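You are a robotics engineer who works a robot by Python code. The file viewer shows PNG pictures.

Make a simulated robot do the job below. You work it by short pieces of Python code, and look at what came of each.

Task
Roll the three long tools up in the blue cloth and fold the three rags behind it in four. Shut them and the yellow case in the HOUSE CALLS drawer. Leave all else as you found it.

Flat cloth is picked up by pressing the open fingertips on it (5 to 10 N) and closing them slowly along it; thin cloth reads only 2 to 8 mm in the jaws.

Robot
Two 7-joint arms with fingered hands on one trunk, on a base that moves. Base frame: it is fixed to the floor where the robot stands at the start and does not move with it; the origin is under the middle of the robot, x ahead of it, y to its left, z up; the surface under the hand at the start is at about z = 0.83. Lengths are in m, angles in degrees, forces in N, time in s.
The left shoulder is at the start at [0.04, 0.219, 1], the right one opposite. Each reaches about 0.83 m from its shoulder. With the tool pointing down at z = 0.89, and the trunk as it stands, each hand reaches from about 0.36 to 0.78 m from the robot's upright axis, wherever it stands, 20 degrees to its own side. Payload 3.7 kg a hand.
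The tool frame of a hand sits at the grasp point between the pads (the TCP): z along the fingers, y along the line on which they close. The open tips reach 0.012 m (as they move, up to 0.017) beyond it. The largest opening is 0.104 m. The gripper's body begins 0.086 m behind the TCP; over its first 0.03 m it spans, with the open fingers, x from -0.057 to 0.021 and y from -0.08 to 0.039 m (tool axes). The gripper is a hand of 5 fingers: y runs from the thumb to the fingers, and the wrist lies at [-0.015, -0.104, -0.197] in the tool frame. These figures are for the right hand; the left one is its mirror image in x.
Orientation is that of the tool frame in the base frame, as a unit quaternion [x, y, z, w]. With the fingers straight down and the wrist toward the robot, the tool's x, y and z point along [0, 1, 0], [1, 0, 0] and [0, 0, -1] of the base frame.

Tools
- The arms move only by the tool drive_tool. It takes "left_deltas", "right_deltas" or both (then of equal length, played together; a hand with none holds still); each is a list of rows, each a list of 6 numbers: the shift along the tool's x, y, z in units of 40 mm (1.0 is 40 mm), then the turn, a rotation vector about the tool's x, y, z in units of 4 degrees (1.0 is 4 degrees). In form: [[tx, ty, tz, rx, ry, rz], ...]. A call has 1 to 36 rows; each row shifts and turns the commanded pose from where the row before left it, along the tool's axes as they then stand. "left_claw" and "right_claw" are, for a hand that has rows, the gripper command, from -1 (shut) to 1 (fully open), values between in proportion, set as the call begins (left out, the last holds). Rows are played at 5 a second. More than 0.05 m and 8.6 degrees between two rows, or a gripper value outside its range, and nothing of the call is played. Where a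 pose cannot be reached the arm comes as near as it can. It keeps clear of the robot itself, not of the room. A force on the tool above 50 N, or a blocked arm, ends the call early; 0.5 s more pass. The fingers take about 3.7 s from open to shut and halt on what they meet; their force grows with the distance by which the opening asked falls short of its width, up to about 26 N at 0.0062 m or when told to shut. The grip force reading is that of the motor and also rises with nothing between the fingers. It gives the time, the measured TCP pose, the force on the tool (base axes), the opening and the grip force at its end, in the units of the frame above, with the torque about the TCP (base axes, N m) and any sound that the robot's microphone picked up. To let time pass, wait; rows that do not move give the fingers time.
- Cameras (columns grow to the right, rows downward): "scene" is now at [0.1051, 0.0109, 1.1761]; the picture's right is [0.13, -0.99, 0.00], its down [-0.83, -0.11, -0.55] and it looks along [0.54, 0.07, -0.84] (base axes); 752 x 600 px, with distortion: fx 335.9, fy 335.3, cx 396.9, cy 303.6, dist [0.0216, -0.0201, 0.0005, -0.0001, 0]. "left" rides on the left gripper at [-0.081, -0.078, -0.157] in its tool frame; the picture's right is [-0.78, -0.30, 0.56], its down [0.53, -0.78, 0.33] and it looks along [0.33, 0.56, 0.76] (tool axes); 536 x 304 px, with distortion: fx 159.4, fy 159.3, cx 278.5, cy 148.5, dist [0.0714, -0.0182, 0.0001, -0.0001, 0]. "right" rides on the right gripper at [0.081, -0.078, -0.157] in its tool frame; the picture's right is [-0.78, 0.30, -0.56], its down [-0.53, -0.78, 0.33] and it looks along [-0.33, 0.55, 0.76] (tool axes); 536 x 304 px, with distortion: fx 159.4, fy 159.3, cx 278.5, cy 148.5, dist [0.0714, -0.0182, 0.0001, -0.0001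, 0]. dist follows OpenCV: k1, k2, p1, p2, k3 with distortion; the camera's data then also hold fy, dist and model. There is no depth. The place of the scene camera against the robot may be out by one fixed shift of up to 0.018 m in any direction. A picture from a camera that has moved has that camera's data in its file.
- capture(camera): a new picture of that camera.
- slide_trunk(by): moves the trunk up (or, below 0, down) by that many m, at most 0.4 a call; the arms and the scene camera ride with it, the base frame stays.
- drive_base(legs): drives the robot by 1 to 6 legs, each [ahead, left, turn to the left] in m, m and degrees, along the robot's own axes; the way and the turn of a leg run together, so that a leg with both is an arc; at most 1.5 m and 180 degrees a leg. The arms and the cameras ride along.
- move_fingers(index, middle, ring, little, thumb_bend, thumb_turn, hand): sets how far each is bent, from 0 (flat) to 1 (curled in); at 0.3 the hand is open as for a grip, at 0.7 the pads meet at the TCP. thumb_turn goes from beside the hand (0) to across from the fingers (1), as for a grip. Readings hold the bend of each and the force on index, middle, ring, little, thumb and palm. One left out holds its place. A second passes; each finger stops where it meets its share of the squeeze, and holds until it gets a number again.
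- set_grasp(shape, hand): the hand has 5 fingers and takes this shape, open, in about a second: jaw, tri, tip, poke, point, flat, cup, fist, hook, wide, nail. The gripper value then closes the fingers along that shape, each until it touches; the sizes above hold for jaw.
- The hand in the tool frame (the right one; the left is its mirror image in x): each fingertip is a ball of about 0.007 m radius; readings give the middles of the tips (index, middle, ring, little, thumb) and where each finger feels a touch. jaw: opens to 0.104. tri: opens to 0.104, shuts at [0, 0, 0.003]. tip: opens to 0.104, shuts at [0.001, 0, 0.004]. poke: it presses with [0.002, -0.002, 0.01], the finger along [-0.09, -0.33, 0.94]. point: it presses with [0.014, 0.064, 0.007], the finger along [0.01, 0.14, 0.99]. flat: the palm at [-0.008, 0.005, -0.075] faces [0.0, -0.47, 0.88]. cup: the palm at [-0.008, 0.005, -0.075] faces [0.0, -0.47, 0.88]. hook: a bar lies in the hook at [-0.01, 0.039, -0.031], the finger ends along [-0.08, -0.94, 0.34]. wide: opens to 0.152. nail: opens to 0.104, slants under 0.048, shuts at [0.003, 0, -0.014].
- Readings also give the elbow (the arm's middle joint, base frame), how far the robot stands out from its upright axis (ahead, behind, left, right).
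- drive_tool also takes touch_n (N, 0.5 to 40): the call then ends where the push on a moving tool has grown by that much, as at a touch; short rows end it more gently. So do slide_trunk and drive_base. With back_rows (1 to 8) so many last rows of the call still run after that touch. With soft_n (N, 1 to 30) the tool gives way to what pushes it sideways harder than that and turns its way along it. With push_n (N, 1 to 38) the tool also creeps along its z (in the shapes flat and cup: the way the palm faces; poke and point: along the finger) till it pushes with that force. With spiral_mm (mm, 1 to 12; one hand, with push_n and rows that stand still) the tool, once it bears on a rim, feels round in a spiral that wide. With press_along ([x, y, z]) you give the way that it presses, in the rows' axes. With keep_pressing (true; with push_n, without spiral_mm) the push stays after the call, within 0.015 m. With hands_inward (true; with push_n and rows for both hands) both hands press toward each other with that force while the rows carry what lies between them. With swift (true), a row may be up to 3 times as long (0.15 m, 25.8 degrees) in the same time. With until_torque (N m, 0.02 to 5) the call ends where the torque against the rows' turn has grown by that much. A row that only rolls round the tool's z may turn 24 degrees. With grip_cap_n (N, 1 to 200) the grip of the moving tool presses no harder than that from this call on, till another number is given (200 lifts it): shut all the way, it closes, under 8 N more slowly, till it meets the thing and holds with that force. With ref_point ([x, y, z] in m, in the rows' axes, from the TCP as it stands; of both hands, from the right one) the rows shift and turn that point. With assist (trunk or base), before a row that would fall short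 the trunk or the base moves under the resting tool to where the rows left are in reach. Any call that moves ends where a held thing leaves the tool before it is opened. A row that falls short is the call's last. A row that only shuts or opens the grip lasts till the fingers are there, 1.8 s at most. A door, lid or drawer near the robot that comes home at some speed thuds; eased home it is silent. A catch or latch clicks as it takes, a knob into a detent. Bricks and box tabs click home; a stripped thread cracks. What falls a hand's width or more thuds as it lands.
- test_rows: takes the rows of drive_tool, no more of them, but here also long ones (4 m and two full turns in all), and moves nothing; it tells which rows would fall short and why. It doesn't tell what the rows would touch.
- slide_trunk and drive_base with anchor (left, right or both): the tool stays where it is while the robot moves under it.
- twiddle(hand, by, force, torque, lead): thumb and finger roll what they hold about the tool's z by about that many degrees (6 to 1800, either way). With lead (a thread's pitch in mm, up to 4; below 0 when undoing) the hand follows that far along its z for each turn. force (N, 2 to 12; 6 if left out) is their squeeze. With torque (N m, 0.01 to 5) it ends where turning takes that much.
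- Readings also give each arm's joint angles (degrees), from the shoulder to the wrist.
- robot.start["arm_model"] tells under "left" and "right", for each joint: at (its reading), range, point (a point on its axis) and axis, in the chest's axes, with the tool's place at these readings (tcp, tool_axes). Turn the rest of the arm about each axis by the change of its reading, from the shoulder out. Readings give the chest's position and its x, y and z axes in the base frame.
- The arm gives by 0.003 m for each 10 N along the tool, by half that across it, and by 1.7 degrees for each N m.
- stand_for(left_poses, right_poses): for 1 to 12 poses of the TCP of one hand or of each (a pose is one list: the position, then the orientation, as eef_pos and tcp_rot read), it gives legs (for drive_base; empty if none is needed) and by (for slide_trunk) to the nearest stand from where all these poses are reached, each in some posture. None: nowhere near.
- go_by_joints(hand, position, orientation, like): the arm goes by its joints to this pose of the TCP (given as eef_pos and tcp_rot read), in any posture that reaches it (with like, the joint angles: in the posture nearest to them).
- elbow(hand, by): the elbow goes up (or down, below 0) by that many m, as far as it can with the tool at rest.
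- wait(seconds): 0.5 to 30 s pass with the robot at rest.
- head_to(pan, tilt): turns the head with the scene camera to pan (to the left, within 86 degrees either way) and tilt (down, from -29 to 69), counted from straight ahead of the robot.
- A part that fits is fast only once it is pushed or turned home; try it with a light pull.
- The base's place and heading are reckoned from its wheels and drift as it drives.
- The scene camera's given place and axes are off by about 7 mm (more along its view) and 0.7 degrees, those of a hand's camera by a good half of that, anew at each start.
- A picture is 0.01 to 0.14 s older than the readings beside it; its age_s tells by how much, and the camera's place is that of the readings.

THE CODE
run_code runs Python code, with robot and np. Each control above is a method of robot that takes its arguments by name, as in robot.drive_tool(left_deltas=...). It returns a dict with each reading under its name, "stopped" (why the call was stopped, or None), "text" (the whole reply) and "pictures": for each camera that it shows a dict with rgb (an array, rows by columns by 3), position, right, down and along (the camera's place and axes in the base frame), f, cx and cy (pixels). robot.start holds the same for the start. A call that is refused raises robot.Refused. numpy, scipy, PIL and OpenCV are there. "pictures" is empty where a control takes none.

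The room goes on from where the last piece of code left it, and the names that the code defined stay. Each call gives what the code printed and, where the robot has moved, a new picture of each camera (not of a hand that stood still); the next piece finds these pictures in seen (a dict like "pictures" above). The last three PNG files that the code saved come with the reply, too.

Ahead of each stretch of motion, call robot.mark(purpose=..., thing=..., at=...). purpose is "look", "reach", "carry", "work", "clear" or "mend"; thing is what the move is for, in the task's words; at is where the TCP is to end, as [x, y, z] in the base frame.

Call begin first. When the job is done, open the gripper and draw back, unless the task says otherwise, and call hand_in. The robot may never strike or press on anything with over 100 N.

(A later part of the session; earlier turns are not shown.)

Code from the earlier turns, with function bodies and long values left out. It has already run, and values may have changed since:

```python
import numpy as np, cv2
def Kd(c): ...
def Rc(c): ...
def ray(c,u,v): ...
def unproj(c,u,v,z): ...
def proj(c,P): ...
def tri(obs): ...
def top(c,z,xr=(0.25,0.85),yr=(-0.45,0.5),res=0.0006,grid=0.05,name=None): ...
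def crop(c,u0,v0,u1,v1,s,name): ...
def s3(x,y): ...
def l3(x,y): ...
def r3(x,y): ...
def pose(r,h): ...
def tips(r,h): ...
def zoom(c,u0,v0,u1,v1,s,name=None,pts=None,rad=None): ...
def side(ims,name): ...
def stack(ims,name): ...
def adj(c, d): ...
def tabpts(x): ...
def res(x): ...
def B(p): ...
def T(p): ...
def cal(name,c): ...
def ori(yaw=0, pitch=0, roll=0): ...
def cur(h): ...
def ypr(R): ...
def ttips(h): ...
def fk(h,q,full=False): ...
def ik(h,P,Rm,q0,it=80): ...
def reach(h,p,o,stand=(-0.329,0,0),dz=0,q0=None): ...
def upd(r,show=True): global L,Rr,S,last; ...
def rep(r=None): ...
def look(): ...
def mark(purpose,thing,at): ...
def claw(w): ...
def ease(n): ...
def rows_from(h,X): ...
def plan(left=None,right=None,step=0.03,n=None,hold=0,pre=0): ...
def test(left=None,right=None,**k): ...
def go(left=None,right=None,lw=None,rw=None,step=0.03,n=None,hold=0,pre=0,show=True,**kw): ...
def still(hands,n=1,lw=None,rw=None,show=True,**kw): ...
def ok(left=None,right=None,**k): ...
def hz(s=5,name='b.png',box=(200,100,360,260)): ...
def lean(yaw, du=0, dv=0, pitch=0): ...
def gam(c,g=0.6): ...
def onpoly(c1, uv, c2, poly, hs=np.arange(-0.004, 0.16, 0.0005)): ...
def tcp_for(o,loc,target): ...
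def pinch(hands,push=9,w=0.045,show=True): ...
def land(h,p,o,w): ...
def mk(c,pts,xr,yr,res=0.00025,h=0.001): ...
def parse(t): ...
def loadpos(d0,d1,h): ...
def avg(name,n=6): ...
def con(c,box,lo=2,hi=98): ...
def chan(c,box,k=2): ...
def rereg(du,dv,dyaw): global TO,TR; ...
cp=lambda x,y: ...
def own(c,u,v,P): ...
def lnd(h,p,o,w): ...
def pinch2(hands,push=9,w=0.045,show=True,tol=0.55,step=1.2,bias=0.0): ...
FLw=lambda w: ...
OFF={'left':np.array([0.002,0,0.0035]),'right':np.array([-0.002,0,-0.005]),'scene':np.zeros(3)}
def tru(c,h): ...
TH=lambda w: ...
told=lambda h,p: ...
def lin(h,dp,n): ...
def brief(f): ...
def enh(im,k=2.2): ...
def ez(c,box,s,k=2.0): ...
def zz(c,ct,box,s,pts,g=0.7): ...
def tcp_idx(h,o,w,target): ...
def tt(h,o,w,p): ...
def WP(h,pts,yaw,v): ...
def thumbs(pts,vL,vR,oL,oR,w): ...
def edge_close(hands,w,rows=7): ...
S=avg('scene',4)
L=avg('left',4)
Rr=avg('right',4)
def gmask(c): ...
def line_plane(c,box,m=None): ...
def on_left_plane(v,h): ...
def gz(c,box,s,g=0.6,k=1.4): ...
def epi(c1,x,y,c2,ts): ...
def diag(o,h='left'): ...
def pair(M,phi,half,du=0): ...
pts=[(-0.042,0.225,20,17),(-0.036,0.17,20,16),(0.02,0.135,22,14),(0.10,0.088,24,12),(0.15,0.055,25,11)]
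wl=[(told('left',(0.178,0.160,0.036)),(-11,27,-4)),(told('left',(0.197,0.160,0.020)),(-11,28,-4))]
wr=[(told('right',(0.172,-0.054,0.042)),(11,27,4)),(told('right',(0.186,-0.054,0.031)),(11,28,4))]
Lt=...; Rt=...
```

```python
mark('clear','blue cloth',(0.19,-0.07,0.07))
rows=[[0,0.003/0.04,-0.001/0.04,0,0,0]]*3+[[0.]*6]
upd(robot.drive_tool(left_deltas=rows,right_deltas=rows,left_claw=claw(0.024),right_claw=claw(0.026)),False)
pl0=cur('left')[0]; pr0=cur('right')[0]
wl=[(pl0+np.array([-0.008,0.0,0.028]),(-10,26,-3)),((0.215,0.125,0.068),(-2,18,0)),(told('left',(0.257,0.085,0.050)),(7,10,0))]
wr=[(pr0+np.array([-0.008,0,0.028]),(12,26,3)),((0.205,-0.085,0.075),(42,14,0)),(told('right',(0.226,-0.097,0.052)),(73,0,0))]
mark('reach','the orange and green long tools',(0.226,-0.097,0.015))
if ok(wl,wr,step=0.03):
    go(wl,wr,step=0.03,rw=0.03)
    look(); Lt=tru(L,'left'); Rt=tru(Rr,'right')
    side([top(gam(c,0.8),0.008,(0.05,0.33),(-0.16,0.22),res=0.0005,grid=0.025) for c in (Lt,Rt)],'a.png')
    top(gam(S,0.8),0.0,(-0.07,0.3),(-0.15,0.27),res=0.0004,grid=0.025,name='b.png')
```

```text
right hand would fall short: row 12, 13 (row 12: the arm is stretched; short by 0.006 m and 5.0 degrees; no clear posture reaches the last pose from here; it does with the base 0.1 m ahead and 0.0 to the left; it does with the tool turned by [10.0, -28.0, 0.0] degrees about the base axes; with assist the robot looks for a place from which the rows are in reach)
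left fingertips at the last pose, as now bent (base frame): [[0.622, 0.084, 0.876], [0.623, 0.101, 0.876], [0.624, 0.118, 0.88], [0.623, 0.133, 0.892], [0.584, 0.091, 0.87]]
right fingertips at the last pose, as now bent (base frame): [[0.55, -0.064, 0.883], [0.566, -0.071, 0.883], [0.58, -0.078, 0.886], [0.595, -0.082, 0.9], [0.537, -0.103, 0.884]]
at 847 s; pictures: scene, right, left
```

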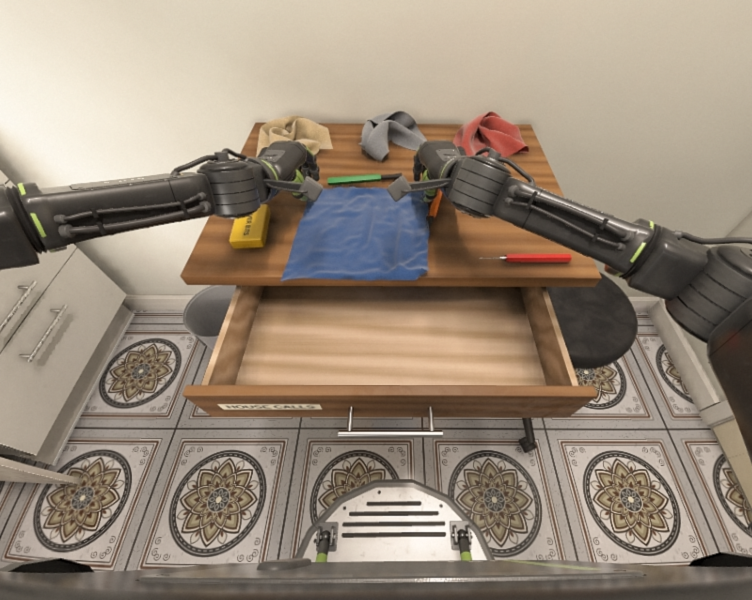

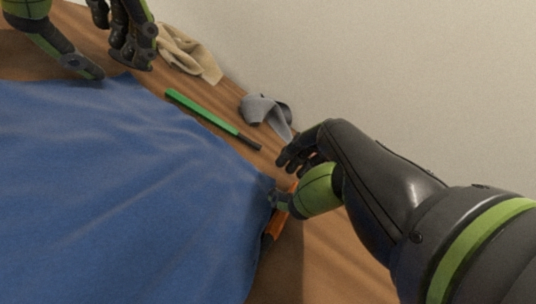

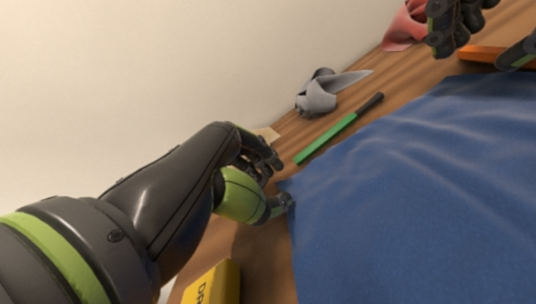

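```python
for o in [(73,0,-10),(73,10,-8),(73,15,0),(70,12,-5),(65,10,-5),(73,20,0)]:
    wr=[(pr0+np.array([-0.008,0,0.028]),(12,26,3)),((0.205,-0.085,0.075),(42,16,-2)),(told('right',(0.226,-0.097,0.052)),o),(told('right',(0.226,-0.097,0.013)),o)]
    print(o, robot.test_rows(**plan(None,wr))['text'].split('\n')[0][:110])
```

```text
(73, 0, -10) every row is in reach
(73, 10, -8) every row is in reach
(73, 15, 0) right hand would fall short: row 12, 13, 15 (row 12: the arm is stretched; short by 0.004 m and 3.0 degrees; n
(70, 12, -5) every row is in reach
(65, 10, -5) every row is in reach
(73, 20, 0) right hand would fall short: row 13, 15 (row 13: the arm is stretched; short by 0.006 m and 2.0 degrees; no cl
at 847 s; pictures: scene
```

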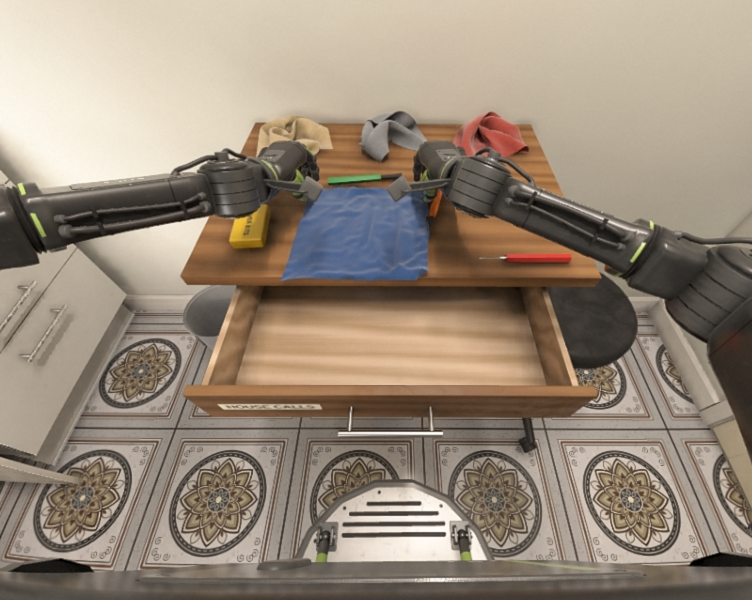

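```python
oR=(72,2,-10); oL=(7,10,0)
wr=[(pr0+np.array([-0.008,0,0.028]),(12,26,3)),((0.205,-0.085,0.075),(42,14,-3)),(told('right',(0.222,-0.096,0.048)),oR)]
if ok(wl,wr,step=0.03):
    go(wl,wr,step=0.03,rw=0.03)
    look(); Lt=tru(L,'left'); Rt=tru(Rr,'right')
    side([top(gam(c,0.8),0.008,(0.05,0.33),(-0.16,0.22),res=0.0005,grid=0.025) for c in (Lt,Rt)],'a.png')
    top(gam(S,0.8),0.0,(-0.07,0.3),(-0.15,0.27),res=0.0004,grid=0.025,name='b.png')
```

```text
t850.6 L [0.2545 0.0848 0.0461] [ 6.8  9.7 -0.2] F [ 0.1  0.8 -0.3] w 0.0251 g 0.0 ff [0.0, 0.0, 0.0, 0.1, 0.0, 0.0] q [  94   11 -106   54   60  -53   67]
 t850.6 R [ 0.2248 -0.096   0.0529] [ 72.5   2.3 -10.1] F [-0.2 -0.2  0.4] w 0.0297 g 0.1 ff [0.1, 0.0, 0.1, 0.0, 0.1, 0.1] q [ 85  12 -73  30 103 -65 -65]
   left joints allow a turn about the tool's z of : [60.0, -40.0]
   right joints allow a turn about the tool's z of : [140.0, 0.0]
at 851 s; pictures: scene, right, left, a.png, b.png
```

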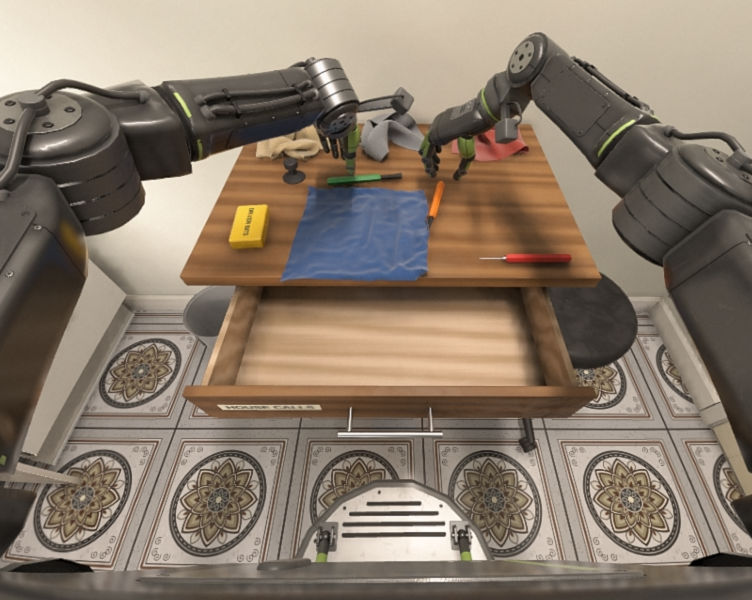

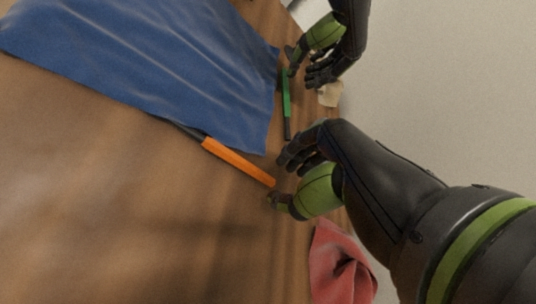

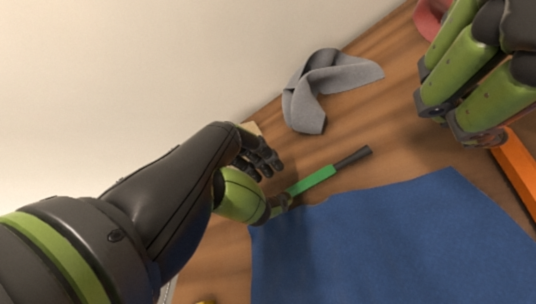

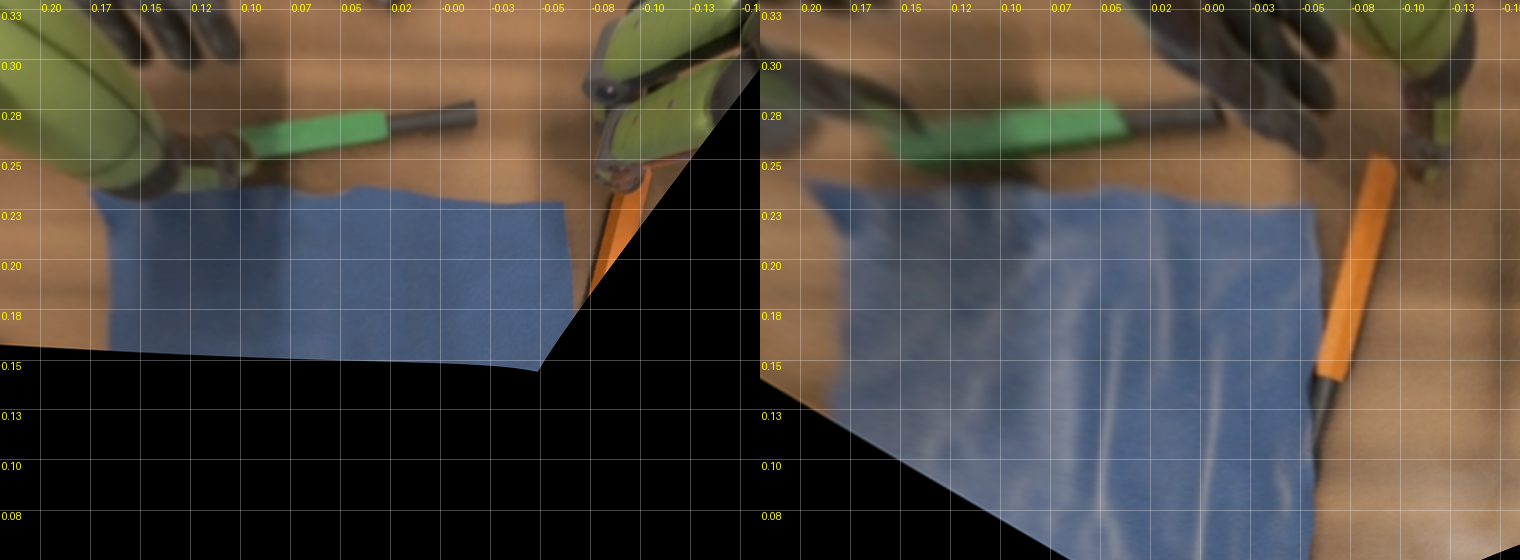

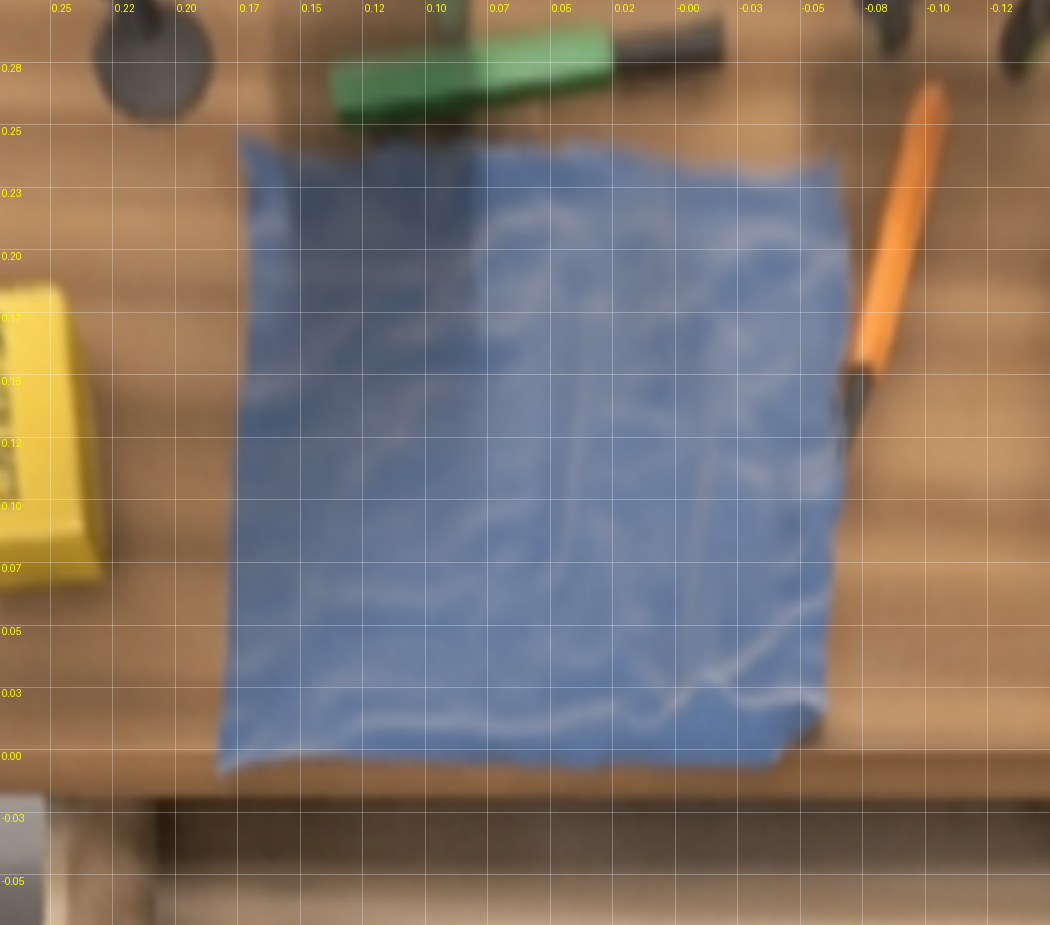

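```python
wl=[(told('left',(0.2605,0.084,0.03)),oL),(told('left',(0.2605,0.084,0.0135)),oL)]
wr=[(told('right',(0.221,-0.090,0.03)),oR),(told('right',(0.221,-0.090,0.0135)),oR)]
go(wl,wr,step=0.01,touch_n=3,lw=0.021)
look()
side([ez(L,(230,120,350,230),7,1.3),ez(Rr,(220,120,340,230),7,1.3)],'a.png')
```

```text
STOPPED: stopped in row 6 (right hand): the force on the tool changed by as much as was asked; the commanded pose now lies on the row's line, as far along as the tool got
 t853.0 L [0.2587 0.0843 0.0111] [ 7.2 10.3  0.3] F [-0.3  1.   0. ] w 0.0197 g 0.1 ff [0.0, 0.1, 0.0, 0.0, 0.0, 0.0] q [  91    9 -109   51   58  -50   69]
 t853.0 R [ 0.2234 -0.0904  0.0195] [ 71.8   1.8 -10.1] F [-0.4 -0.6  1.5] w 0.03 g 0.1 ff [0.6, 0.1, 0.0, 0.0, 0.8, 0.1] q [ 82  11 -73  29 102 -62 -65]
   right_touch : [[0.0104, 0.0228, 0.0124], None, None, None, [0.004, -0.0268, 0.0122]]
   left joints allow a turn about the tool's z of : [30.0, -30.0]
   right joints allow a turn about the tool's z of : [140.0, 0.0]
   stopped in row 6 (right hand) : the force on the tool changed by as much as was asked; the commanded pose now lies on the row's line, as far along as the tool got
at 853 s; pictures: scene, right, left, a.png
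```

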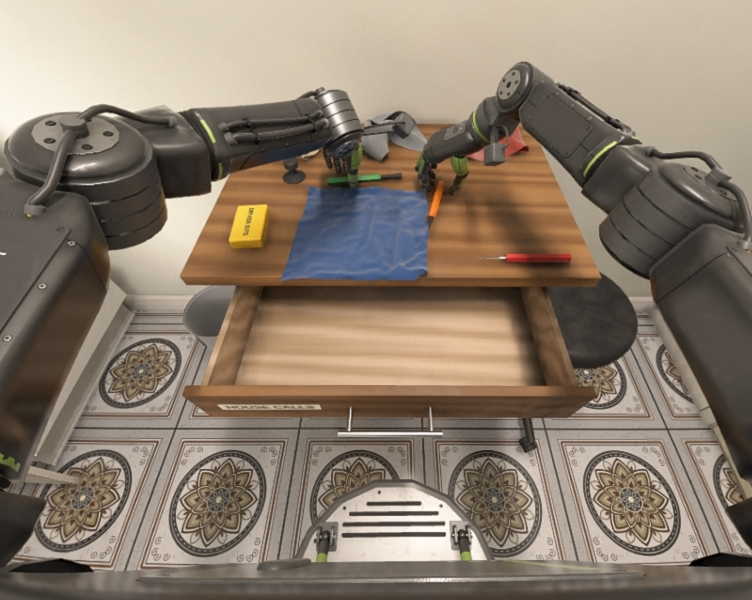

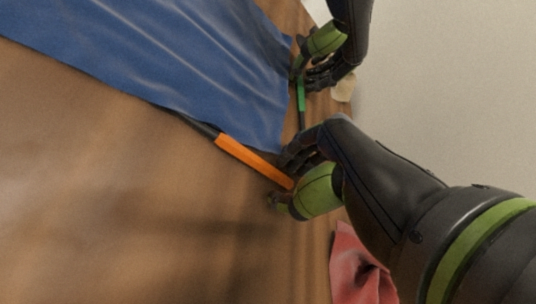

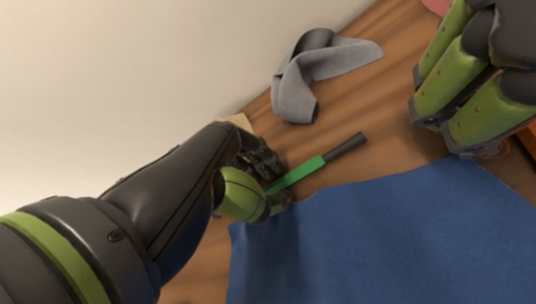

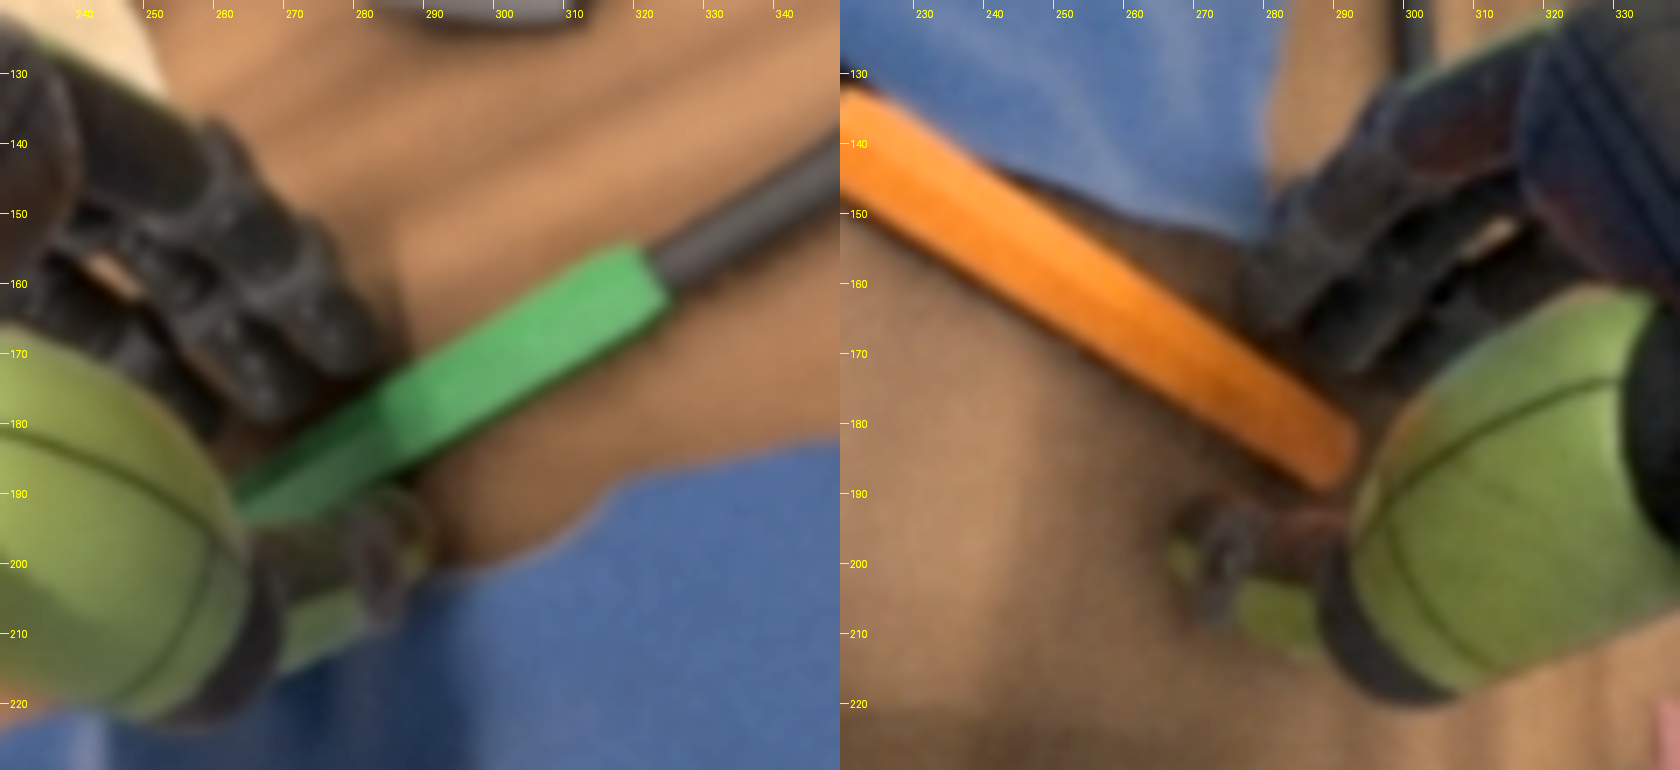

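```python
pr=cur('right')[0]
go([((0.2592,0.0843,0.0082),(7,5,0))],[(pr+np.array([0,0,0.0004]),oR)],n=2,hold=7,lw=0,rw=0,grip_cap_n=8)
look()
side([ez(L,(230,120,350,230),7,1.3),ez(Rr,(220,120,340,230),7,1.3)],'a.png')
```

```text
t855.4 L [0.26   0.084  0.0096] [6.7 5.1 0. ] F [-0.1  1.3  2.9] w 0.007 g 8.2 ff [5.5, 0.9, 2.6, 0.1, 8.4, 0.1] q [  90    6 -106   42   66  -51   58]
 t855.4 R [ 0.2224 -0.0893  0.0203] [ 71.8   1.8 -10.1] F [ 0.3 -0.5  0.7] w 0.0095 g 8.0 ff [3.9, 3.2, 0.0, 0.1, 7.0, 0.1] q [ 82  11 -73  30 101 -62 -64]
   left_mean force : [0.19, 1.26, 2.97]
   left_touch : [[-0.0054, 0.0059, 0.0052], [0.0111, 0.0046, 0.0041], [0.0274, 0.0029, 0.0027], None, [-0.0005, -0.0085, 0.0058]]
   right_mean force : [0.02, -0.39, 0.42]
   right_touch : [[0.0059, 0.0073, 0.0044], [-0.0097, 0.007, 0.0057], None, None, [0.0011, -0.0069, 0.0039]]
   left joints allow a turn about the tool's z of : [40.0, -20.0]
   right joints allow a turn about the tool's z of : [140.0, 0.0]
at 855 s; pictures: scene, right, left, a.png
```

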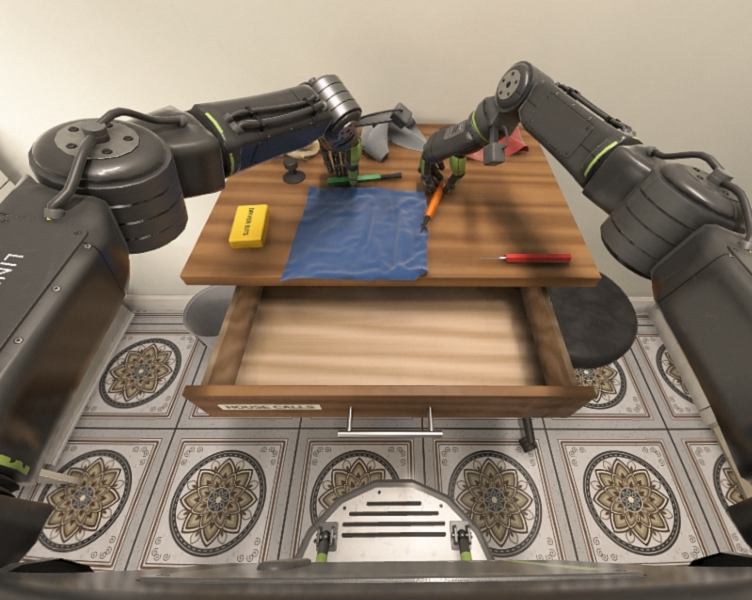

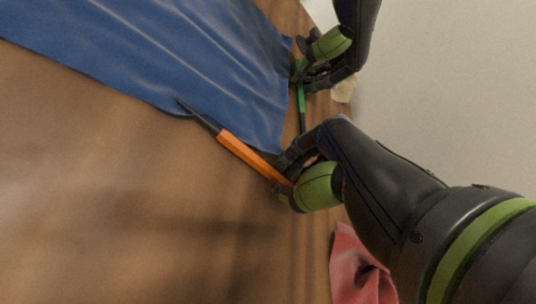

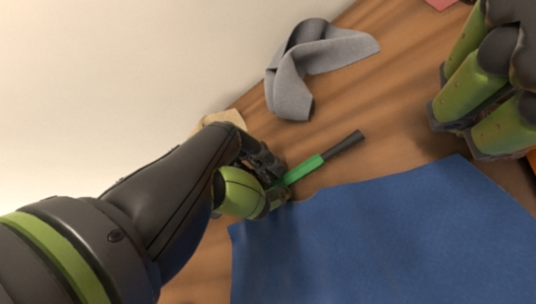

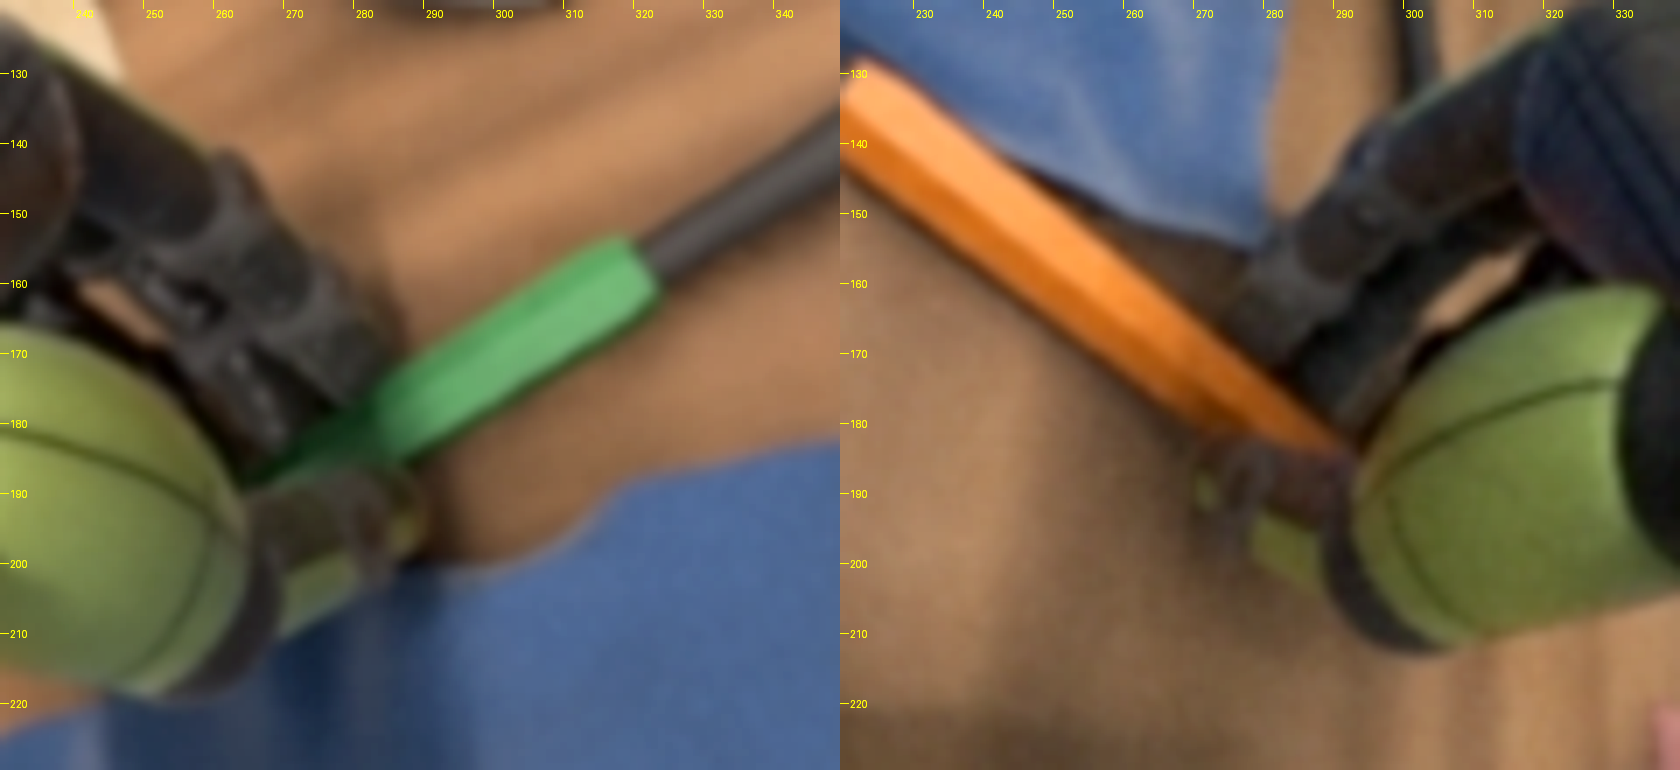

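```python
Lt=tru(L,'left'); Rt=tru(Rr,'right')
side([ez(S,(405,170,455,245),10,1.3),ez(Rr,(165,85,235,145),10,1.3),ez(L,(310,115,380,175),8,1.3)],'a.png')
def inhand(h,P): p,R=cur(h); return R.inv().apply(np.array(P)-p-OFF[h])
# tool axis from the hand camera alone: it passes between the pads
def axis_in_hand(h,c,px,Lg):
    t=ttips(h)+OFF[h]; g=(t[4]+0.62*t[0]+0.38*t[1])/2
    o_,r_=ray(c,*px); b=(o_-g)@r_; disc=b*b-((o_-g)@(o_-g)-Lg**2)
    return g,[o_+r_*(-b+s*np.sqrt(max(disc,0))) for s in (-1,1)]
print(tri([(S,421.5,232),(Rt,177,98)]),tri([(S,430,216),(Rt,220,135)]))
print(axis_in_hand('right',Rt,(177,98),0.128))
print(tri([(S,401,175),(Lt,361,135)]),tri([(S,380,176),(Lt,321,158)]))
print(axis_in_hand('left',Lt,(361,135),0.101))
```

```text
(array([ 0.0992, -0.0505,  0.0125]), [0.0044, 0.0044]) (array([ 0.1384, -0.0687,  0.0157]), [0.0037, 0.0037])
(array([ 0.2213, -0.0893,  0.0122]), [array([ 0.0995, -0.0661,  0.044 ]), array([ 0.102 , -0.0431,  0.0081])])
(array([ 0.2749, -0.0178,  0.0065]), [0.0011, 0.0011]) (array([0.2679, 0.0263, 0.009 ]), [0.0011, 0.0011])
(array([0.2603, 0.0846, 0.0092]), [array([ 0.2681, -0.0162,  0.018 ]), array([ 0.2681, -0.0162,  0.018 ])])
at 855 s; pictures: a.png
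```

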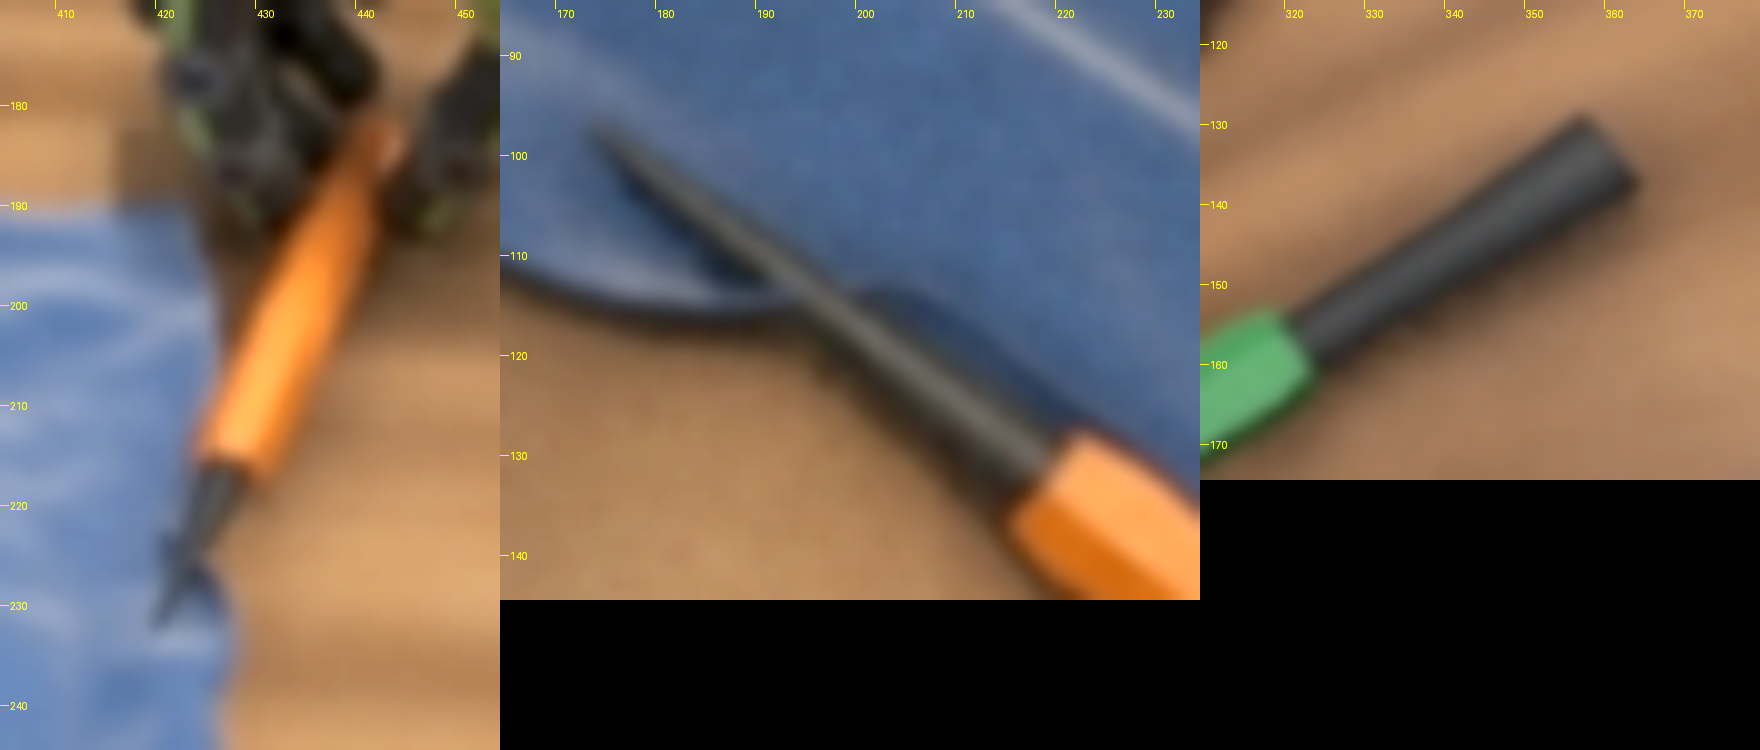

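```python
from scipy.spatial.transform import Rotation as Rot
def retarget(h,g_now,az_now,az_new,pitch_add,g_new):
    p,R=cur(h); gl=R.inv().apply(np.array(g_now)-p-OFF[h])
    Rn=Rot.from_rotvec(np.radians([0,-pitch_add,0]))*Rot.from_rotvec(np.radians([0,0,az_new-az_now]))*R
    return lambda g: (told(h,np.array(g)-Rn.apply(gl)),tuple(ypr(Rn)))
fo=retarget('right',(0.2213,-0.0893,0.010),161.1,90,4,None)
fg=retarget('left',(0.2603,0.0846,0.007),-81.9,-90,18,None)
print(fo((0.09,0.01,0.0105)),fg((0.075,0.082,0.014)))
pl0=cur('left')[0]; pr0=cur('right')[0]
wl=[(pl0+np.array([-0.002,0,0.03]),(7,6,0)),((0.24,0.12,0.075),(0,14,0)),((0.22,0.16,0.09),(-6,18,0))]
wr=[(pr0+np.array([0,-0.002,0.03]),(70,2,-10)),((0.16,-0.05,0.07),(36,4,-10)),fo((0.092,0.008,0.04)),fo((0.090,0.010,0.022))]
mark('carry','orange tool',fo((0.09,0.01,0.0105))[0])
if ok(wl,wr,step=0.03):
    go(wl,wr,step=0.03)
    look(); Lt=tru(L,'left'); Rt=tru(Rr,'right')
    side([top(gam(c,0.8),0.02,(-0.02,0.2),(-0.09,0.21),res=0.0005,grid=0.025) for c in (S,Lt,Rt)],'a.png')
```

```text
(array([0.0914, 0.0108, 0.0208]), (np.float64(-0.0), np.float64(5.9), np.float64(-10.1))) (array([0.0726, 0.0811, 0.0168]), (np.float64(-1.3), np.float64(23.1), np.float64(0.5)))
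STOPPED: stopped in row 15 (left hand): the held thing left the tool; the commanded pose is now the measured one
 t858.7 L [0.2208 0.1569 0.087 ] [-5.2 17.6 -0.3] F [-0.2  0.9 -0.1] w 0.0 g 4.4 ff [0.1, 0.0, 0.0, 0.0, 0.0, 0.0] q [ 100   33 -108   80   51  -44   66]
 t858.7 R [0.0913 0.0098 0.045 ] [-0.1  5.8 -9.9] F [-0.  -0.3  0. ] w 0.01 g 8.3 ff [3.5, 2.9, 0.0, 0.0, 6.7, 0.0] q [ 89  10 -93  88  45 -87  77]
   right_touch : [[0.0061, 0.0076, 0.0049], [-0.0103, 0.006, 0.0048], None, None, [0.0011, -0.0075, 0.0037]]
   left joints allow a turn about the tool's z of : [20.0, -100.0]
   right joints allow a turn about the tool's z of : [60.0, -130.0]
   stopped in row 15 (left hand) : the held thing left the tool; the commanded pose is now the measured one
at 859 s; pictures: scene, right, left, a.png
```

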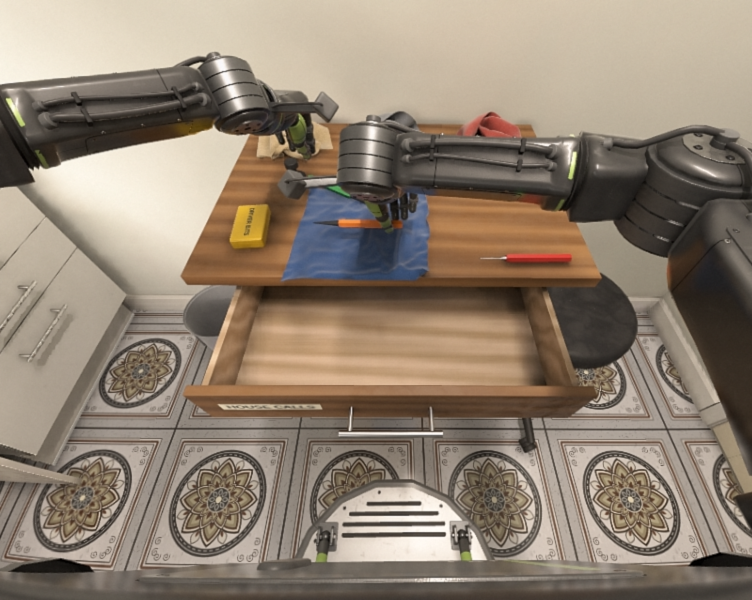

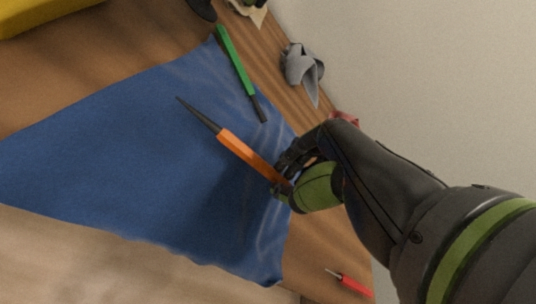

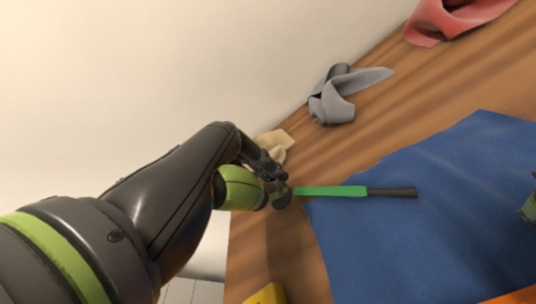

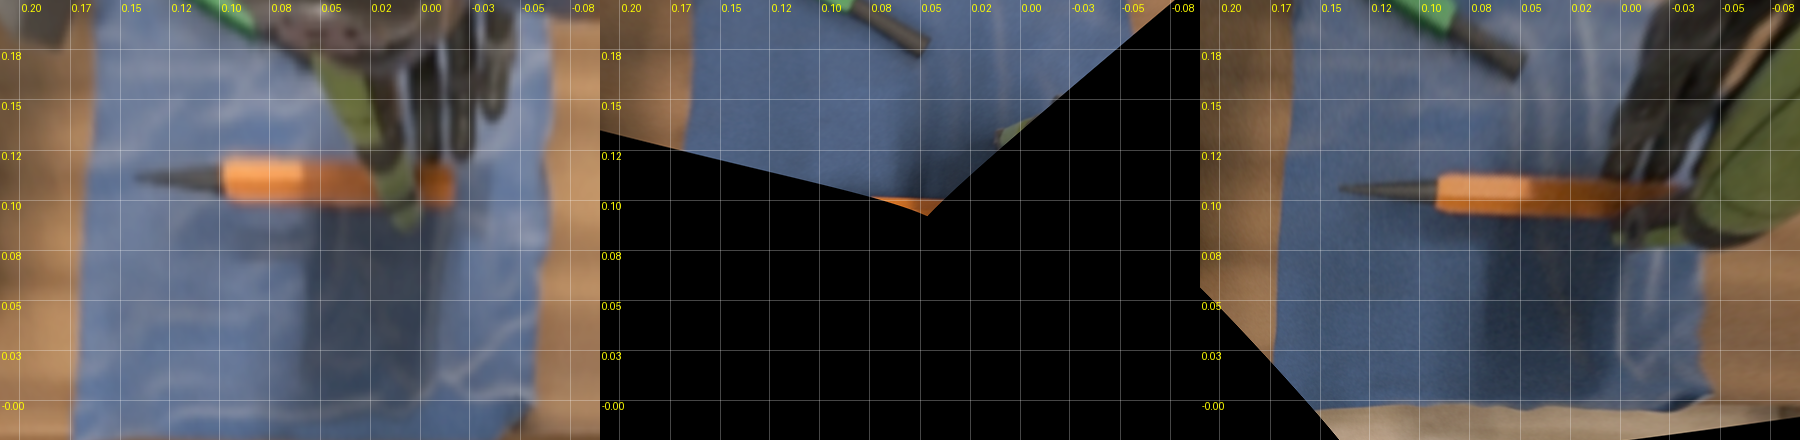

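```python
go(right=[fo((0.090,0.009,0.018)),fo((0.090,0.009,0.0095))],step=0.008,touch_n=2)
print((ttips('right')+OFF['right'])[[0,1,4]])
mark('clear','orange tool',(0.07,-0.2,0.07))
pr0=cur('right')[0]; o0=tuple(ypr(cur('right')[1]))
go(right=[(pr0+np.array([0,0,0.001]),o0)],n=1,hold=2,rw=0.024,show=False)
mark('reach','red tool',(0.042,-0.258,0.045))
wr=[(pr0+np.array([0,-0.003,0.035]),(0,6,-8)),((0.07,-0.13,0.075),(0,4,-3)),(told('right',(0.041,-0.258,0.042)),(0,0,0))]
if ok(right=wr): go(right=wr,step=0.04,rw=0.028)
look(); Lt=tru(L,'left'); Rt=tru(Rr,'right')
side([top(gam(c,0.8),0.008,(-0.02,0.31),(-0.09,0.24),res=0.0005,grid=0.025) for c in (S,Lt)],'a.png')
side([top(gam(c,0.8),0.006,(-0.02,0.1),(-0.34,-0.12),res=0.0003,grid=0.025) for c in (S,Rt)],'b.png')
```

```text
t861.3 L [0.221  0.1568 0.0866] [-5.1 17.6 -0.4] F [-0.1  1.  -0.1] w 0.0 g 2.7 ff [0.1, 0.0, 0.0, 0.0, 0.0, 0.0] q [ 100   33 -108   80   51  -44   66]
 t861.3 R [0.0922 0.0083 0.0204] [ 0.1  5.6 -9.9] F [-0.1 -0.3 -0.1] w 0.0103 g 8.4 ff [3.6, 2.8, 0.0, 0.0, 6.7, 0.0] q [ 86  10 -94  88  43 -85  78]
   right_touch : [[0.0064, 0.007, 0.0035], [-0.0111, 0.0062, 0.0049], None, None, [0.0, -0.0069, 0.004]]
   right joints allow a turn about the tool's z of : [80.0, -120.0]
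[[ 0.1037  0.0139  0.0114]
 [ 0.1018 -0.0027  0.0162]
 [ 0.077   0.0081  0.011 ]]
 t865.7 L [0.2206 0.1552 0.0871] [-5.2 17.6 -0.2] F [-0.1  1.1  0. ] w 0.0 g 3.2 ff [0.0, 0.1, 0.0, 0.1, 0.0, 0.0] q [ 100   33 -108   80   51  -43   66]
 t865.7 R [ 0.0432 -0.2573  0.0473] [ 0.1  0.1 -0.4] F [-0.  -0.5 -0.2] w 0.0267 g 0.0 ff [0.1, 0.0, 0.1, 0.0, 0.0, 0.1] q [ 87  61 -88 113  57 -68  58]
   right joints allow a turn about the tool's z of : [150.0, -200.0]
at 866 s; pictures: scene, right, a.png, b.png
```

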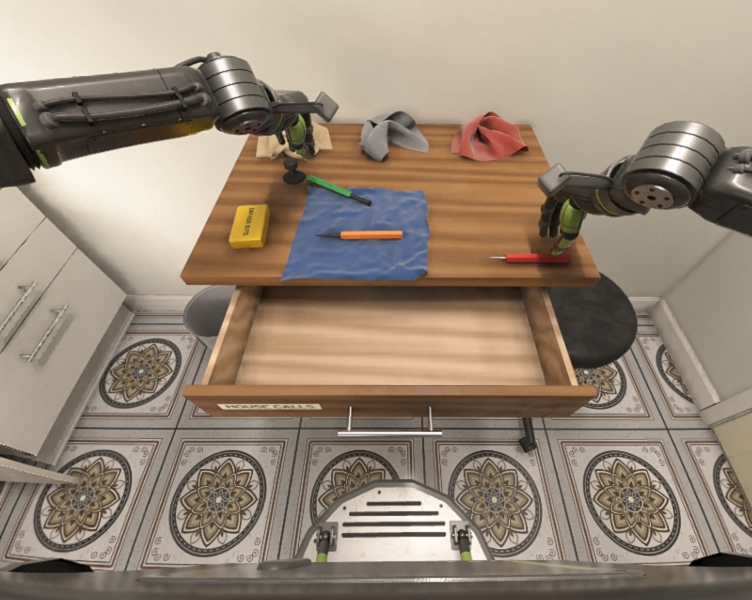

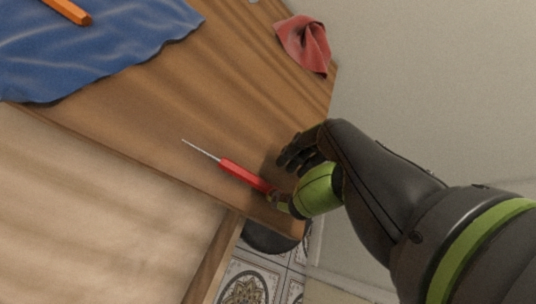

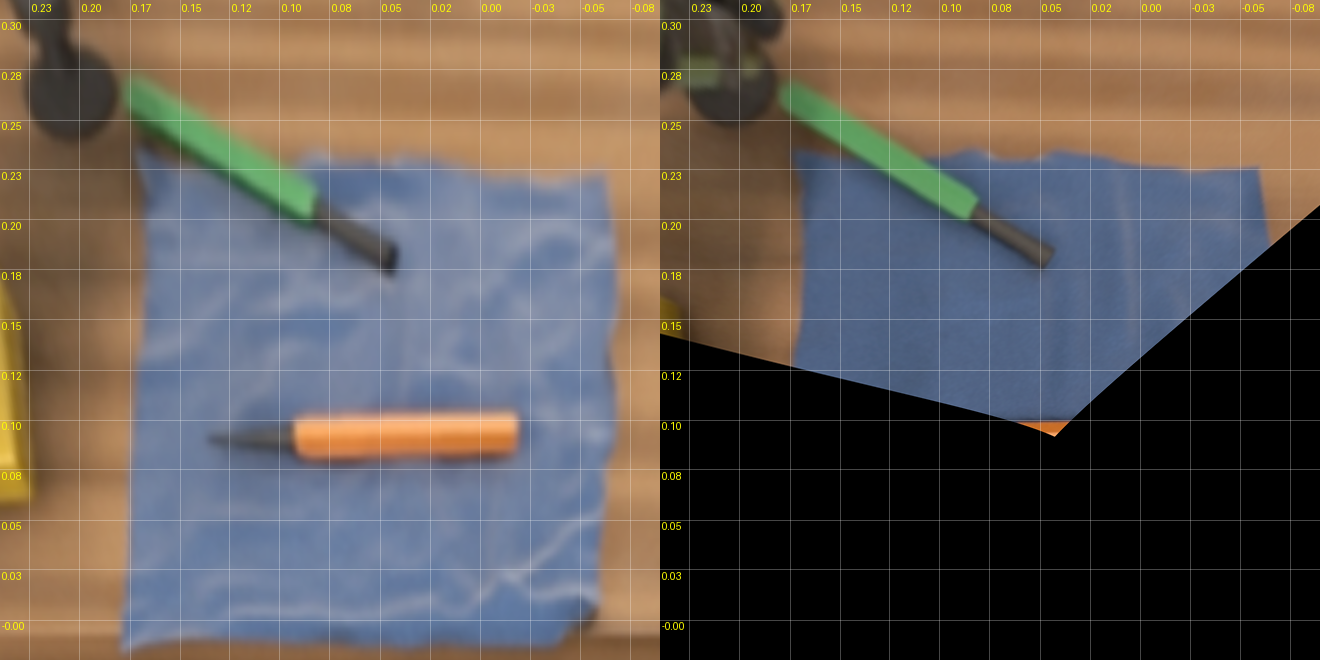

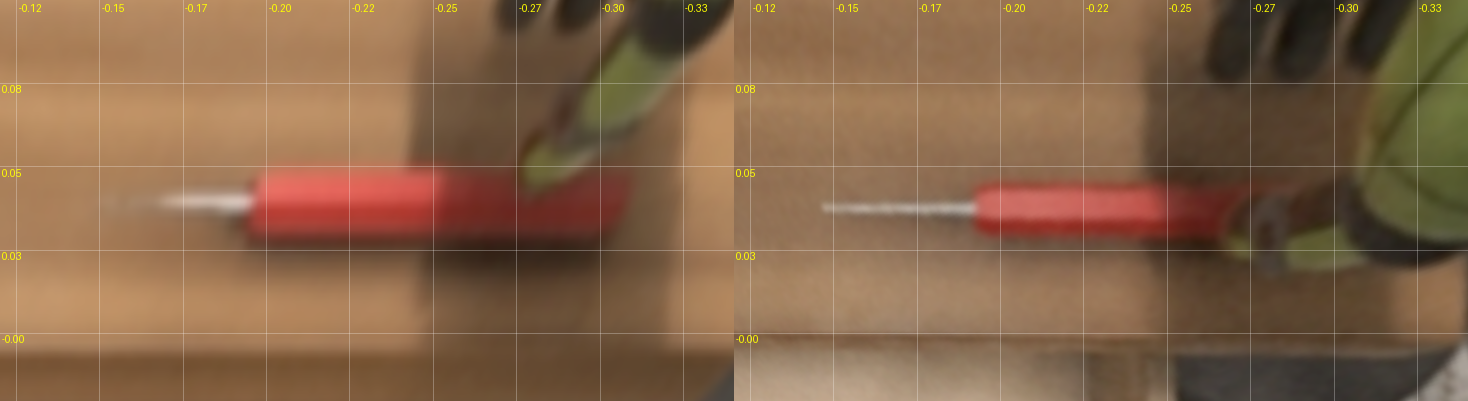

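```python
oL=(-32,1,0); oR=(0,1,0)
mark('mend','green tool',told('left',(0.2205,0.110,0.0145)))
wl=[((0.222,0.125,0.06),(-22,8,0)),(told('left',(0.2205,0.110,0.034)),oL),(told('left',(0.2205,0.110,0.024)),oL)]
wr=[(told('right',(0.0385,-0.248,0.032)),oR),(told('right',(0.0385,-0.248,0.024)),oR)]
if ok(wl,wr):
    go(wl,wr,step=0.025,lw=0.022,rw=0.024,show=False)
    go([(told('left',(0.2205,0.110,0.0142)),oL)],[(told('right',(0.0385,-0.248,0.0115)),oR)],step=0.005,touch_n=3)
look()
print((ttips('left')+OFF['left'])[[0,1,4]],(ttips('right')+OFF['right'])[[0,1,4]])
side([ez(L,(230,120,350,230),7,1.3),ez(Rr,(220,120,340,230),7,1.3)],'a.png')
```

```text
t869.7 L [0.2182 0.1106 0.0106] [-32.2   1.1  -0.4] F [-0.4  1.   0. ] w 0.0224 g 0.0 ff [0.0, 0.0, 0.0, 0.1, 0.0, 0.0] q [  89   21 -100   51   98  -43   -3]
 t869.7 R [ 0.0411 -0.2483  0.0175] [-0.   1.   0.2] F [-0.4 -0.4  1.3] w 0.0238 g 0.1 ff [0.0, 0.0, 0.0, 0.0, 1.3, 0.0] q [ 82  61 -89 114  51 -65  62]
   right_touch : [None, None, None, None, [0.0029, -0.0239, 0.012]]
   left joints allow a turn about the tool's z of : [20.0, -90.0]
   right joints allow a turn about the tool's z of : [130.0, -200.0]
[[0.2323 0.0955 0.0098]
 [0.2414 0.1103 0.0104]
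 [0.2047 0.1214 0.0107]] [[ 0.0586 -0.2428  0.0085]
 [ 0.0576 -0.259   0.0091]
 [ 0.0195 -0.2487  0.0094]]
at 870 s; pictures: scene, right, left, a.png
```

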